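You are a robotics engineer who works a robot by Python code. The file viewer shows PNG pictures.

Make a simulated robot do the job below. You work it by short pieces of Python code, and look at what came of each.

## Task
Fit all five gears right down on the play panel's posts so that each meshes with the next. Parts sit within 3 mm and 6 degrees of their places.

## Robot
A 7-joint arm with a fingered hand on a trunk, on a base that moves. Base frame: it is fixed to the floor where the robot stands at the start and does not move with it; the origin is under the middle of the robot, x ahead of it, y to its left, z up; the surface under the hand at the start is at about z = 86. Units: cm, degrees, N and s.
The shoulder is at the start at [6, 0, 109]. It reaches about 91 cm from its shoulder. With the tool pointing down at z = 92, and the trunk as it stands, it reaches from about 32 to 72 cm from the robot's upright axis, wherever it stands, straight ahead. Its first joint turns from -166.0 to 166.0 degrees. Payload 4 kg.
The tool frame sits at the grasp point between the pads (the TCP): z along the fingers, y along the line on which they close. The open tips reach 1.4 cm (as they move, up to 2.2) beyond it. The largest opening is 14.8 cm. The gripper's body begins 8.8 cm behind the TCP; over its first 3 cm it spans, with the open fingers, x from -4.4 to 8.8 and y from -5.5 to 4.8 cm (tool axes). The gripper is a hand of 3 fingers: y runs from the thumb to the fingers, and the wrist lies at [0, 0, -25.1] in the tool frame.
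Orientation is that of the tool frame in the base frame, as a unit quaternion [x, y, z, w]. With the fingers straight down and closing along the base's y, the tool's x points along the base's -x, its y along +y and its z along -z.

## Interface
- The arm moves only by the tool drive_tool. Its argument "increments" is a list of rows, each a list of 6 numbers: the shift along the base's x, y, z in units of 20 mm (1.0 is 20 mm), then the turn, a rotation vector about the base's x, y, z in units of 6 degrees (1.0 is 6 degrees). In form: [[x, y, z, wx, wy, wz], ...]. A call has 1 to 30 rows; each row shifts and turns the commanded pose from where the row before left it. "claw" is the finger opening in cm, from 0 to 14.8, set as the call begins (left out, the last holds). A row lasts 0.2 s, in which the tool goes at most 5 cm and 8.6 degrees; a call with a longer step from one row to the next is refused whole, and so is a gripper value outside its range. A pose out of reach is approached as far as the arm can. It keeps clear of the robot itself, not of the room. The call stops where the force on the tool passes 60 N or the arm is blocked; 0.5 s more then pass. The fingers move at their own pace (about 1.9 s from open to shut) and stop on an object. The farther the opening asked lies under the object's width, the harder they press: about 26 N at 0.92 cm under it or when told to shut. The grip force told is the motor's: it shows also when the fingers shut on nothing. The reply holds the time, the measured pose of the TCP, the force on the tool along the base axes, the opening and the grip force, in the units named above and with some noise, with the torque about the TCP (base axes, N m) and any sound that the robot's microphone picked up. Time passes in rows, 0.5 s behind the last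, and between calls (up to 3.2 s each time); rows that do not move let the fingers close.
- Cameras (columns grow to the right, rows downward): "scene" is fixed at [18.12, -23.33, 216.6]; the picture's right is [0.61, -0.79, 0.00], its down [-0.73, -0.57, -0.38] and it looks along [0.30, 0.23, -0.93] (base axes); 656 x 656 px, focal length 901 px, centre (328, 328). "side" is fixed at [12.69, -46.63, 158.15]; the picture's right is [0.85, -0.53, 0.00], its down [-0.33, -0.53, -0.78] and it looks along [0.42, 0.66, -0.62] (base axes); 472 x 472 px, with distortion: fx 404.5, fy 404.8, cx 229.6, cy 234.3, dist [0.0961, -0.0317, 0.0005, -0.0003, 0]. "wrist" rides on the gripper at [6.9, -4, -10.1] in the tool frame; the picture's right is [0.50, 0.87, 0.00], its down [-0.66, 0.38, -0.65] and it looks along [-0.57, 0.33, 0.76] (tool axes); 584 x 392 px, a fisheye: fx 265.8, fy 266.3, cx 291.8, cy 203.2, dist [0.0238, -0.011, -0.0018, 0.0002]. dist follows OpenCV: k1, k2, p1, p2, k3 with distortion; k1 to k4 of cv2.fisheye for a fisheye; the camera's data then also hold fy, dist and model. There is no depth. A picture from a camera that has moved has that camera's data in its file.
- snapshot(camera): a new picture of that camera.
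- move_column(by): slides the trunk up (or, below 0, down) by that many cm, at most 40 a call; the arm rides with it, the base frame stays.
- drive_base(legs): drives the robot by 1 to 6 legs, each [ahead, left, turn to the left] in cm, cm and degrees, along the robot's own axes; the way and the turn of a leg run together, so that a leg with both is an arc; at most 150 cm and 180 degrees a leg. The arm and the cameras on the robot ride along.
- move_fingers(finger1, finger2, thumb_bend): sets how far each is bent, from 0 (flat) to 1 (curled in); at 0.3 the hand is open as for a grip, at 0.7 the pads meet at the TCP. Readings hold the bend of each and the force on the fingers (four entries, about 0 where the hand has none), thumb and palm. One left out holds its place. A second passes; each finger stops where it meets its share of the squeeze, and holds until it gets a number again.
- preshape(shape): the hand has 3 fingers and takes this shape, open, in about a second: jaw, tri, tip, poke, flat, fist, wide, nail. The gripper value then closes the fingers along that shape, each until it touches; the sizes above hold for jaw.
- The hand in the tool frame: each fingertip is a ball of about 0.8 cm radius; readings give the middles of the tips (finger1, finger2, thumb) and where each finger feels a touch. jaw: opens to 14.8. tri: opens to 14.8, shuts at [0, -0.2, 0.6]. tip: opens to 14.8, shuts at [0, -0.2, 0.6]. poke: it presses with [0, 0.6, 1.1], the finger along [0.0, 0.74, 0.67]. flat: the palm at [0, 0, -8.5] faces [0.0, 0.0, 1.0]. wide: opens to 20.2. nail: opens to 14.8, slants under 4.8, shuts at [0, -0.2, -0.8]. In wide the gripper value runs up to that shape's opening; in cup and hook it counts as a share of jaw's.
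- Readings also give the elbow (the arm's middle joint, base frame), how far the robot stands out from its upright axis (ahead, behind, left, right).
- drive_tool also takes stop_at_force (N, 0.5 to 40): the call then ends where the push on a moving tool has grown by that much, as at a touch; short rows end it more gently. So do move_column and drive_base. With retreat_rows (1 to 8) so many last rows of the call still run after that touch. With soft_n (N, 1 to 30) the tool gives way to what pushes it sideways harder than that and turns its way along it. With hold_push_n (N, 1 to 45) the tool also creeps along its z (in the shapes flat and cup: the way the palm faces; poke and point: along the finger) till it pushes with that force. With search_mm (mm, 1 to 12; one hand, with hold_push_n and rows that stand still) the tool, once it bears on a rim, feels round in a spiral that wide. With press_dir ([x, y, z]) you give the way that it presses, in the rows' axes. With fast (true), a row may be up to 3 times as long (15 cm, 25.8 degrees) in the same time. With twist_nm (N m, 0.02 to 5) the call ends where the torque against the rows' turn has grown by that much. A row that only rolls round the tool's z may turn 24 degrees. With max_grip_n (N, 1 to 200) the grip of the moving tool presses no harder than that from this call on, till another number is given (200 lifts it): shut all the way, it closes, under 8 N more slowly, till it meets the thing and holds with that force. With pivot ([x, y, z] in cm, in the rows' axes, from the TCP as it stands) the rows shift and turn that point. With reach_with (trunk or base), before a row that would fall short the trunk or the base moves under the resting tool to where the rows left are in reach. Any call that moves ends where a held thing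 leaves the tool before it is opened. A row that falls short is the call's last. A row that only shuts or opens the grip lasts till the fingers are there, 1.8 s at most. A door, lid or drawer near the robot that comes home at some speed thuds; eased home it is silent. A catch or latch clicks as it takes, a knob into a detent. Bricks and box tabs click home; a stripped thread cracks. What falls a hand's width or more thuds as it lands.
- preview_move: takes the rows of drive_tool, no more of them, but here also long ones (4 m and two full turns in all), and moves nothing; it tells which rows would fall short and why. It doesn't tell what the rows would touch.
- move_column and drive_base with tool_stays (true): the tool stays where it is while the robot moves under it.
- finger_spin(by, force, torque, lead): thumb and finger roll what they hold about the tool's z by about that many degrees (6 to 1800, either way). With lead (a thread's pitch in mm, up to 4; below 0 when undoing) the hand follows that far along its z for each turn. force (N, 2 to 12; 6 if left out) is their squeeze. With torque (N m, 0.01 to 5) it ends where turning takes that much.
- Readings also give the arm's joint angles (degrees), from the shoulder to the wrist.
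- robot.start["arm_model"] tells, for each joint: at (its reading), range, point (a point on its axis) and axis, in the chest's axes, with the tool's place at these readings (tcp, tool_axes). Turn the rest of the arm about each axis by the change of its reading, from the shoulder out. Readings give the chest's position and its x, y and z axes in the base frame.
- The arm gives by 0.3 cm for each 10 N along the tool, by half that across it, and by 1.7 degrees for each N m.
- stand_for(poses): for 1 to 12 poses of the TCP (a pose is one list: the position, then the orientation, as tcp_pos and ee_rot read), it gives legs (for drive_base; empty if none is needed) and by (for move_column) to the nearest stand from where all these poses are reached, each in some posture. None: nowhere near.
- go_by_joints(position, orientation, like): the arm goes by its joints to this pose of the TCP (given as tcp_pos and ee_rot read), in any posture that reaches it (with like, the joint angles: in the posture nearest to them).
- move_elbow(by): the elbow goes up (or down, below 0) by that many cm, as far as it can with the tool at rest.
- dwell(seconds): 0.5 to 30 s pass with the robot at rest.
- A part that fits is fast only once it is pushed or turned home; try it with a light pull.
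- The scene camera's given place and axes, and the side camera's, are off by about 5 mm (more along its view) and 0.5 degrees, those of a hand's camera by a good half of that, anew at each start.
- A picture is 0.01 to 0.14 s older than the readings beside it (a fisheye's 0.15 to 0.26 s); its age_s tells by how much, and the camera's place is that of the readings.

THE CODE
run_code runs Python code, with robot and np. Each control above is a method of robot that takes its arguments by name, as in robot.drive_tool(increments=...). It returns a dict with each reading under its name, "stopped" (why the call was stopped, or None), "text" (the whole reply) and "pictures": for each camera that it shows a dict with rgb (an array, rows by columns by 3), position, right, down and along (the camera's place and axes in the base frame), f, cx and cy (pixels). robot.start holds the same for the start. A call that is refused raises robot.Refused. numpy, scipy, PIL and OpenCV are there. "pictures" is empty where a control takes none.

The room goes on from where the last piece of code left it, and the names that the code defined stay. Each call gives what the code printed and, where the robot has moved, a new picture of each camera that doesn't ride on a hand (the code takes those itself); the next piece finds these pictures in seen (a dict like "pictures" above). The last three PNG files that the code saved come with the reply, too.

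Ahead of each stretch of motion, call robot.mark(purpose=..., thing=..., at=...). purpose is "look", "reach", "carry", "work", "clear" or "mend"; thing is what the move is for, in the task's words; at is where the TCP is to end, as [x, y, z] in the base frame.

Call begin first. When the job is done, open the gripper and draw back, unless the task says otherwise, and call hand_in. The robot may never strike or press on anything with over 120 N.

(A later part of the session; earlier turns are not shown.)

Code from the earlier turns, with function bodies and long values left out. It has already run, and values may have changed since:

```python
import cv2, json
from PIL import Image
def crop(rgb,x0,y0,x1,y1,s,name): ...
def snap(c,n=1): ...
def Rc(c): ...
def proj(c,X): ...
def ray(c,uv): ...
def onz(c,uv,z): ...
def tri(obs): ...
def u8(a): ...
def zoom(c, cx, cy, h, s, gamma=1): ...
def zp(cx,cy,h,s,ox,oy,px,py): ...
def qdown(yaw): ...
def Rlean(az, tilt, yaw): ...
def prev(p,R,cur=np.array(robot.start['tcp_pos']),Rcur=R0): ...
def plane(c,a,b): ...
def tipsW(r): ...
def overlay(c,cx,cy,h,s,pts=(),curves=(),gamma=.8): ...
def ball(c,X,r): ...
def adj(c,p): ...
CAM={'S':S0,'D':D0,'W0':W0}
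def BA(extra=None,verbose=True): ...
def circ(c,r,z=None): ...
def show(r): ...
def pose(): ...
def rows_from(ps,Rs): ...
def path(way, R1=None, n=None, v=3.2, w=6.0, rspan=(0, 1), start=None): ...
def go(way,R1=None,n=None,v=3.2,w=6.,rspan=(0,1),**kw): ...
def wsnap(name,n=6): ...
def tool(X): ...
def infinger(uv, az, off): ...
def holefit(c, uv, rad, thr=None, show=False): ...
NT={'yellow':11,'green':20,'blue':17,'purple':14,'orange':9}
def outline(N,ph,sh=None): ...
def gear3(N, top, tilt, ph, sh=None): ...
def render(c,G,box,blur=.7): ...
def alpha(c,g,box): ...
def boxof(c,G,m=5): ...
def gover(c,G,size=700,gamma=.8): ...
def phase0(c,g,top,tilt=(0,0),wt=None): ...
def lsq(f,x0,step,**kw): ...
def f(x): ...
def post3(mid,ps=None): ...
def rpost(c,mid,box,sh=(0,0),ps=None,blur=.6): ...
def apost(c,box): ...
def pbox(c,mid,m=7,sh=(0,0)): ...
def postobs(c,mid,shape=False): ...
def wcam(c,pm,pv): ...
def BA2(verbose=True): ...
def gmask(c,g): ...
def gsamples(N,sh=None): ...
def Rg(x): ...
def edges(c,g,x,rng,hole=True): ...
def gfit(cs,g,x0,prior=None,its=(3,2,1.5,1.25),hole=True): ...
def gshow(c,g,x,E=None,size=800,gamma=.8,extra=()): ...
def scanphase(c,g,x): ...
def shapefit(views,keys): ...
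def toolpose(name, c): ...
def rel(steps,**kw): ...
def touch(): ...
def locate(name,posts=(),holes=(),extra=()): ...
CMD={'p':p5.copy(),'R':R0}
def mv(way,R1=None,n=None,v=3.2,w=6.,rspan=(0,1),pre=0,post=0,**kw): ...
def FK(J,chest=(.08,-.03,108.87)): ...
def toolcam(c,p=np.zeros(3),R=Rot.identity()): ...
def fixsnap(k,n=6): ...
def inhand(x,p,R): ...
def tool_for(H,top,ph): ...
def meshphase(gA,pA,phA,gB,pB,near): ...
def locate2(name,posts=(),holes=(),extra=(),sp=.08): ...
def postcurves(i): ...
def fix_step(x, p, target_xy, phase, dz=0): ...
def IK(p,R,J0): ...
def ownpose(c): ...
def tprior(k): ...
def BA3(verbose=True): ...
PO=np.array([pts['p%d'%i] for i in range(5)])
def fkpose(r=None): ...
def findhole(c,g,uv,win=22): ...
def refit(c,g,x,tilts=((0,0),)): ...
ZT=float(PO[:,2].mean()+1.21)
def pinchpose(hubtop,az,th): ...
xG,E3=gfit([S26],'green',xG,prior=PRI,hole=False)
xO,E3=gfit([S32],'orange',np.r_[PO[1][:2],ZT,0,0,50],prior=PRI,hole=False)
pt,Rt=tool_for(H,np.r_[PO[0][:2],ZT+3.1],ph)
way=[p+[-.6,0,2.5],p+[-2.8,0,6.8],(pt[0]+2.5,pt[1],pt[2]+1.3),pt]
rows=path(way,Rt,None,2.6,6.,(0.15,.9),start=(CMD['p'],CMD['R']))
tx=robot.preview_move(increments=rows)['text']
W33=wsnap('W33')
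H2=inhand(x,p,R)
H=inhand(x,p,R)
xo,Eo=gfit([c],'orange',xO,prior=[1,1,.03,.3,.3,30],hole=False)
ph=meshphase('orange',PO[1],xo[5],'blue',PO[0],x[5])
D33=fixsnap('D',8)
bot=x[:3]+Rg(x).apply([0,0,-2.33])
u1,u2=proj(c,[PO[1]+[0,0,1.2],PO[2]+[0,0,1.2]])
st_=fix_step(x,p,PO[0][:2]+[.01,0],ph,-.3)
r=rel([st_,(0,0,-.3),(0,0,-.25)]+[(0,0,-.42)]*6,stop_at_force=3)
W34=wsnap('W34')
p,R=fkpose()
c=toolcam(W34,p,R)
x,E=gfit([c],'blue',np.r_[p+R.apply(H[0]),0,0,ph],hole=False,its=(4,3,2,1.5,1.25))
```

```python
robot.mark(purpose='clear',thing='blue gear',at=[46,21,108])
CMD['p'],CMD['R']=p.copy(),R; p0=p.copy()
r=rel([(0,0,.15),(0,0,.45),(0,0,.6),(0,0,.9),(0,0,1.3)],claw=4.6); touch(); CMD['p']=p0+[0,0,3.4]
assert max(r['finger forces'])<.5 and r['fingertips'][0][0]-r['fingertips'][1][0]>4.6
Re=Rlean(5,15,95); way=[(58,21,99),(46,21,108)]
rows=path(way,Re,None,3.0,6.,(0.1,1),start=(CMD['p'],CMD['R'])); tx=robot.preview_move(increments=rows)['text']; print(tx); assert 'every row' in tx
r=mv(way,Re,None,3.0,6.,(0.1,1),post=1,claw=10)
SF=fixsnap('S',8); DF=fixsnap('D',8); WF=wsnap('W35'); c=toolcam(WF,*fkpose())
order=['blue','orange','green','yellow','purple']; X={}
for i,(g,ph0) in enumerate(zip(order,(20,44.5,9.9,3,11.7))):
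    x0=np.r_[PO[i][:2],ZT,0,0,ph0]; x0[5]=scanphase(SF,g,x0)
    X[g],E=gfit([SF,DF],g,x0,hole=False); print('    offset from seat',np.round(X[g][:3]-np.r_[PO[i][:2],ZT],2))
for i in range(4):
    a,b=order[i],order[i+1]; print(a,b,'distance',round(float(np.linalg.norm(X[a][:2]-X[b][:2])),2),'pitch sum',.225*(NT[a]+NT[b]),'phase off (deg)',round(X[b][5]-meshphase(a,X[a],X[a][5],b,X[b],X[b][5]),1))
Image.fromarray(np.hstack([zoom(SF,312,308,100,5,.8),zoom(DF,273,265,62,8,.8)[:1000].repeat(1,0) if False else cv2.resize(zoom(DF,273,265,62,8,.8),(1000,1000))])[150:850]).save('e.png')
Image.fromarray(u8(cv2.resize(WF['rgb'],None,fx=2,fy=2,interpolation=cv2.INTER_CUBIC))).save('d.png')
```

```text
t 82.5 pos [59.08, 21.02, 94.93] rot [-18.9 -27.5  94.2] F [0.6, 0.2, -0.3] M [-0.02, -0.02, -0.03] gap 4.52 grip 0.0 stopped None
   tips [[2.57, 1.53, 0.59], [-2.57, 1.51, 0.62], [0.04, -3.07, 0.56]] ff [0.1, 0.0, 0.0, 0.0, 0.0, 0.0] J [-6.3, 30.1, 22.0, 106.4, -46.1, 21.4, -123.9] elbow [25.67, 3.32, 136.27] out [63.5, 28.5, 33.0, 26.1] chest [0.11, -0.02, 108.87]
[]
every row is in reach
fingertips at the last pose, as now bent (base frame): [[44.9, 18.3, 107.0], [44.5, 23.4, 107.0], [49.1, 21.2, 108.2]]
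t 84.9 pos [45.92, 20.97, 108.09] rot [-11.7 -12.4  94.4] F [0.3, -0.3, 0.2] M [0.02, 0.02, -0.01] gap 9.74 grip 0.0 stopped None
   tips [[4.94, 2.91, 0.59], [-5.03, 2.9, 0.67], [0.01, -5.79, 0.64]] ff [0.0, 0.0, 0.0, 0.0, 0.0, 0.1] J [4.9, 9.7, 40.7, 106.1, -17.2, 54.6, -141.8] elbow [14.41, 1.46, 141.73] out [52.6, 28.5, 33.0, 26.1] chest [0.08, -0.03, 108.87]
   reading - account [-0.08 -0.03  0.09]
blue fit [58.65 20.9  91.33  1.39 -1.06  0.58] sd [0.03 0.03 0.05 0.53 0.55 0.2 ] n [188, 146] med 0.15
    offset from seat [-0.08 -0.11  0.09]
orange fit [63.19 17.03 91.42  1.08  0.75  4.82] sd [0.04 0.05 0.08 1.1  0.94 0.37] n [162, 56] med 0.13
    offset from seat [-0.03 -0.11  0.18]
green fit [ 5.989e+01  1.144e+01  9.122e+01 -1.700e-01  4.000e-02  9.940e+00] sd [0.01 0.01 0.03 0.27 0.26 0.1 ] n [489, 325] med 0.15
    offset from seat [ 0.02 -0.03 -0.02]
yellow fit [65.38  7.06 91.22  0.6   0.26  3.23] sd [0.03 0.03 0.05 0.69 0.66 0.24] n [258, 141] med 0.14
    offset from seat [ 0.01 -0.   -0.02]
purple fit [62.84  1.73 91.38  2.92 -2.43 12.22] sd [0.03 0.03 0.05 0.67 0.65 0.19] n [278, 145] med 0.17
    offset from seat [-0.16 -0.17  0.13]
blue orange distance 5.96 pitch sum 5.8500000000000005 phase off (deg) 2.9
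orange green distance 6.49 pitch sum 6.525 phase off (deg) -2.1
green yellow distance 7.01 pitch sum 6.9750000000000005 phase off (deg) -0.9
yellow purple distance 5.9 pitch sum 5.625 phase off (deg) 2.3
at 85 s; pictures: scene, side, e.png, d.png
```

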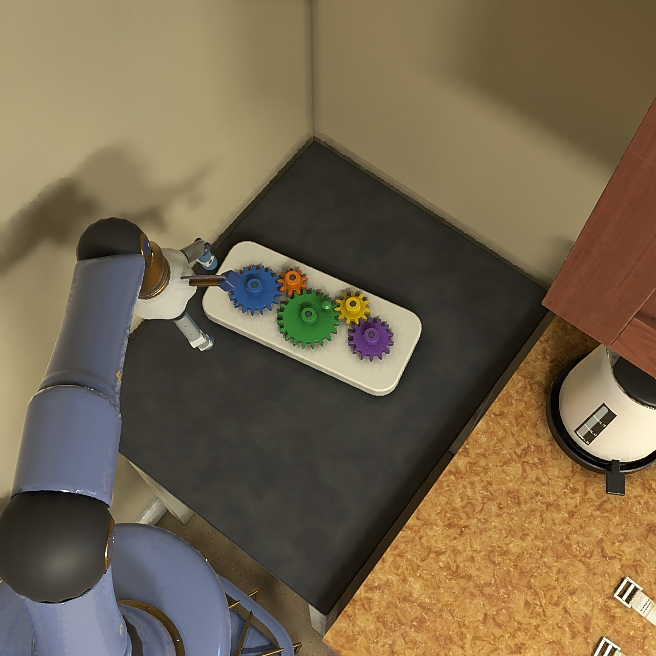

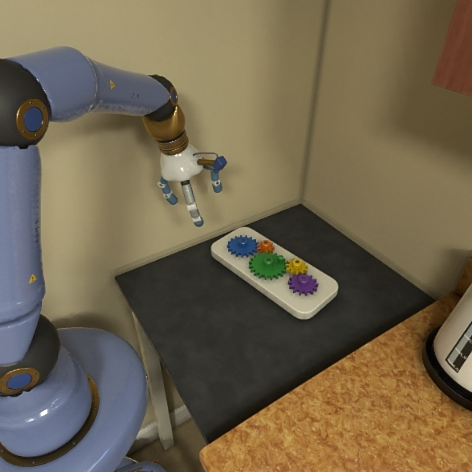

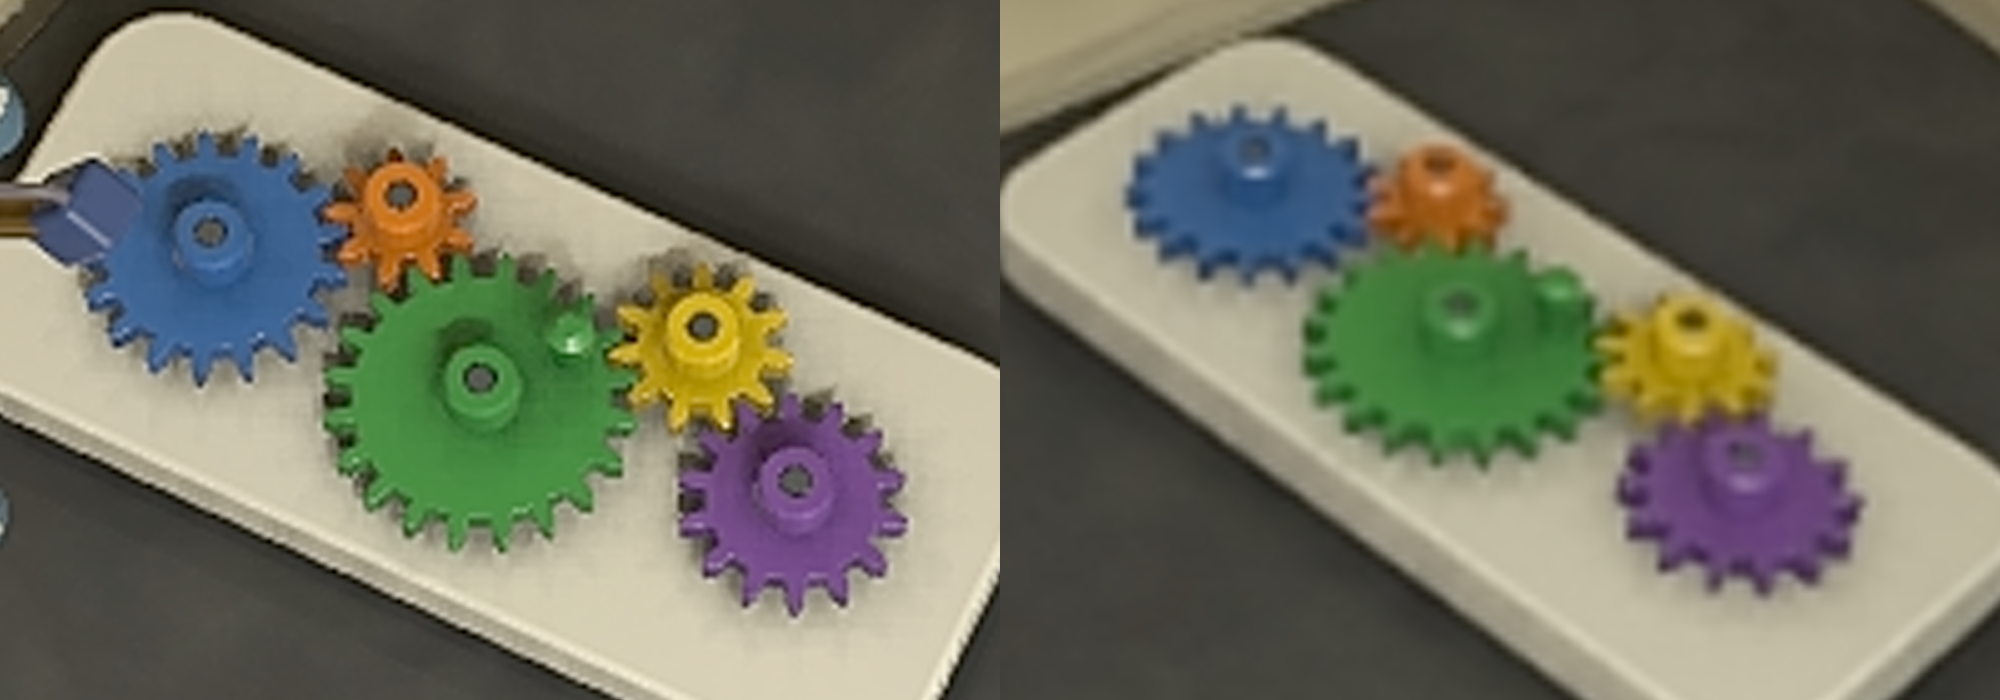

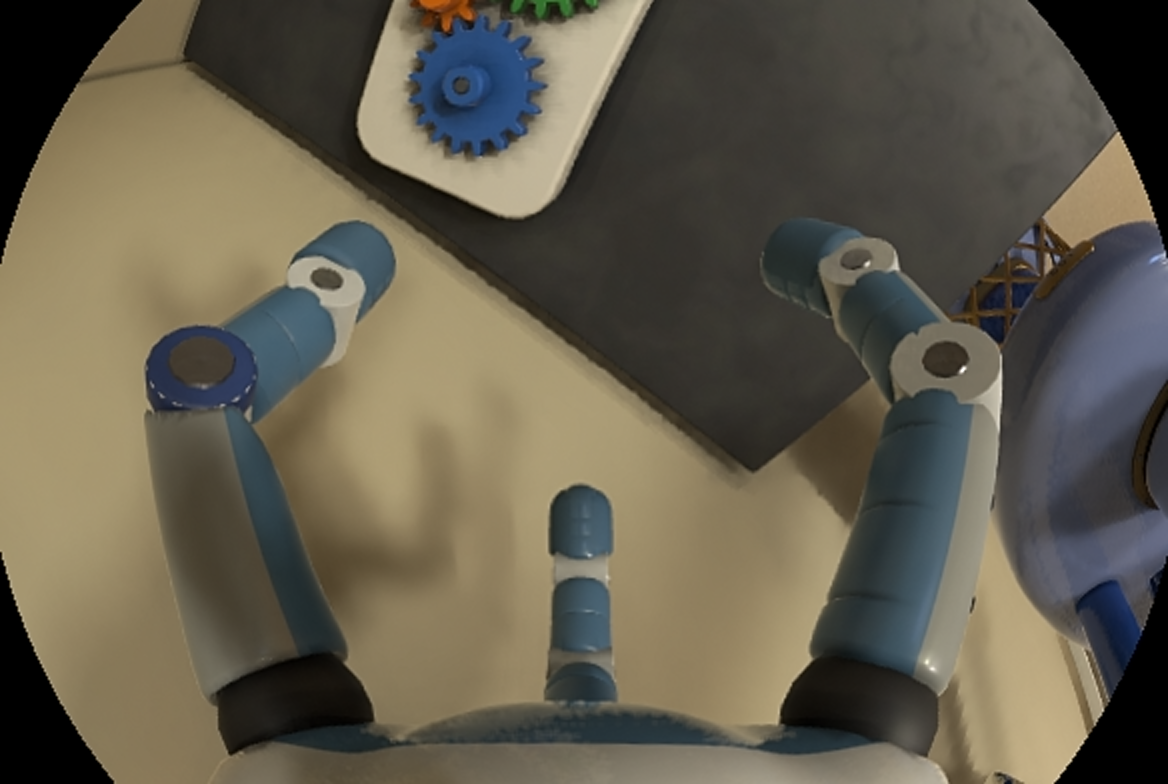

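```python
for k,g,i,ph0 in (('W23','purple',4,11.7),('W34','orange',1,44.5),('W35','blue',0,21.7)):
    c=toolcam(CAM[k],*fkpose(CAM[k]['read'])); x,E=gfit([c],g,np.r_[PO[i][:2],ZT,0,0,ph0],hole=False,its=(4,3,2,1.5,1.25)); print('    offset from seat',np.round(x[:3]-np.r_[PO[i][:2],ZT],2))
ims=[gshow(c_,g,np.r_[PO[i][:2],ZT,0,0,X[g][5]],None,360) for c_ in (SF,DF) for i,g in enumerate(order)]
Image.fromarray(np.vstack([np.hstack(ims[:5]),np.hstack(ims[5:])])).save('e.png')
```

```text
purple fit [62.92  1.89 91.2   0.15 -0.31 11.58] sd [0.01 0.01 0.02 0.25 0.24 0.13] n [221] med 0.13
    offset from seat [-0.09 -0.01 -0.04]
orange fit [6.322e+01 1.712e+01 9.121e+01 1.700e-01 4.000e-02 4.483e+01] sd [0.01 0.01 0.03 0.38 0.36 0.14] n [174] med 0.17
    offset from seat [ 0.01 -0.02 -0.04]
blue fit [58.75 20.99 91.08  0.42 -0.22 21.72] sd [0.03 0.02 0.08 0.51 0.52 0.15] n [246] med 0.14
    offset from seat [ 0.02 -0.02 -0.16]
at 85 s; pictures: e.png
```

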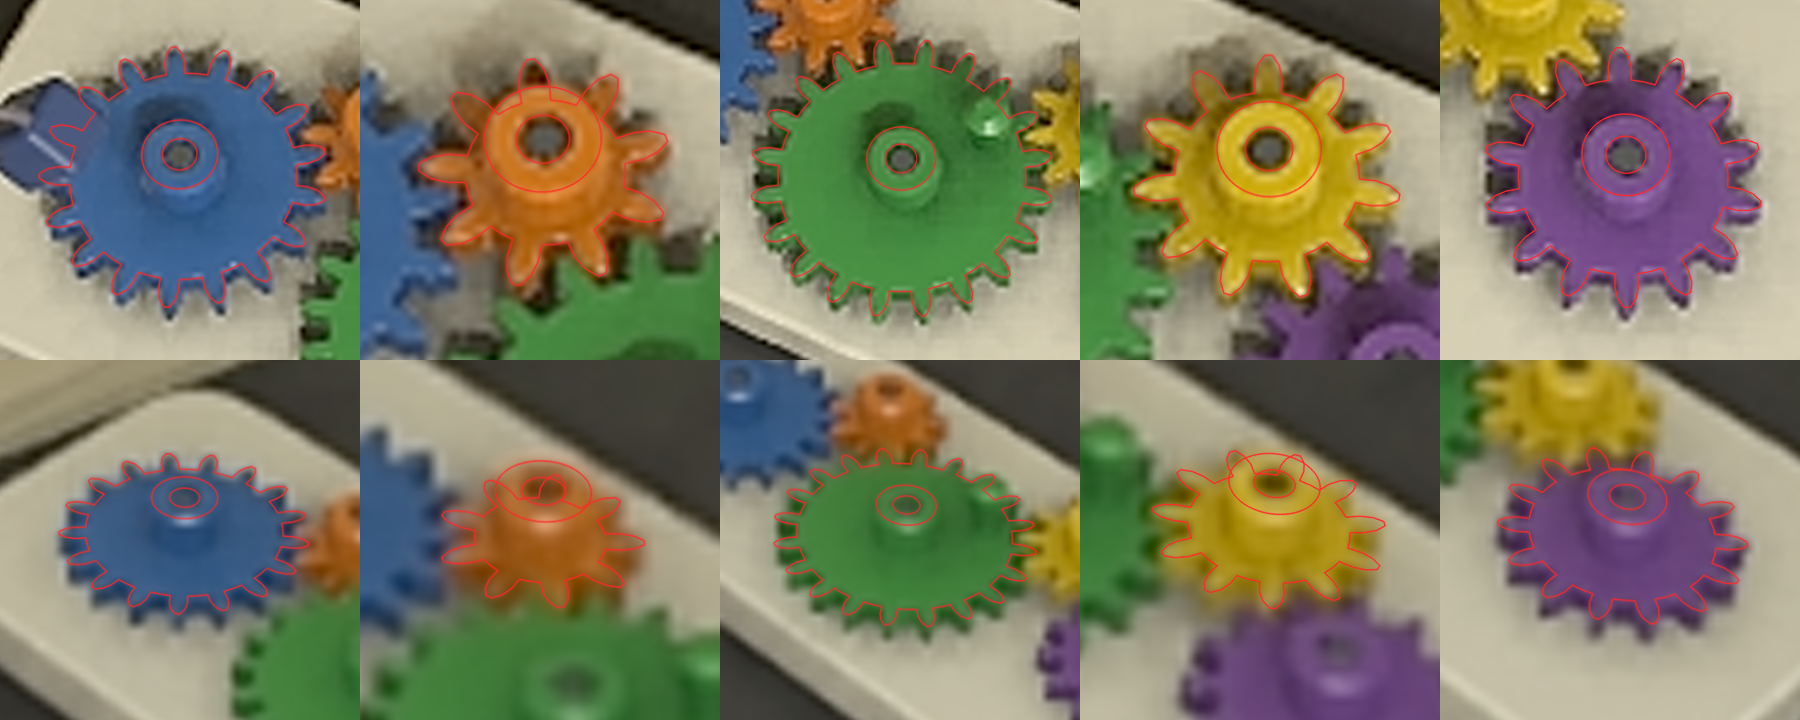

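Request:
hand_in()

```text
Handed in.
```

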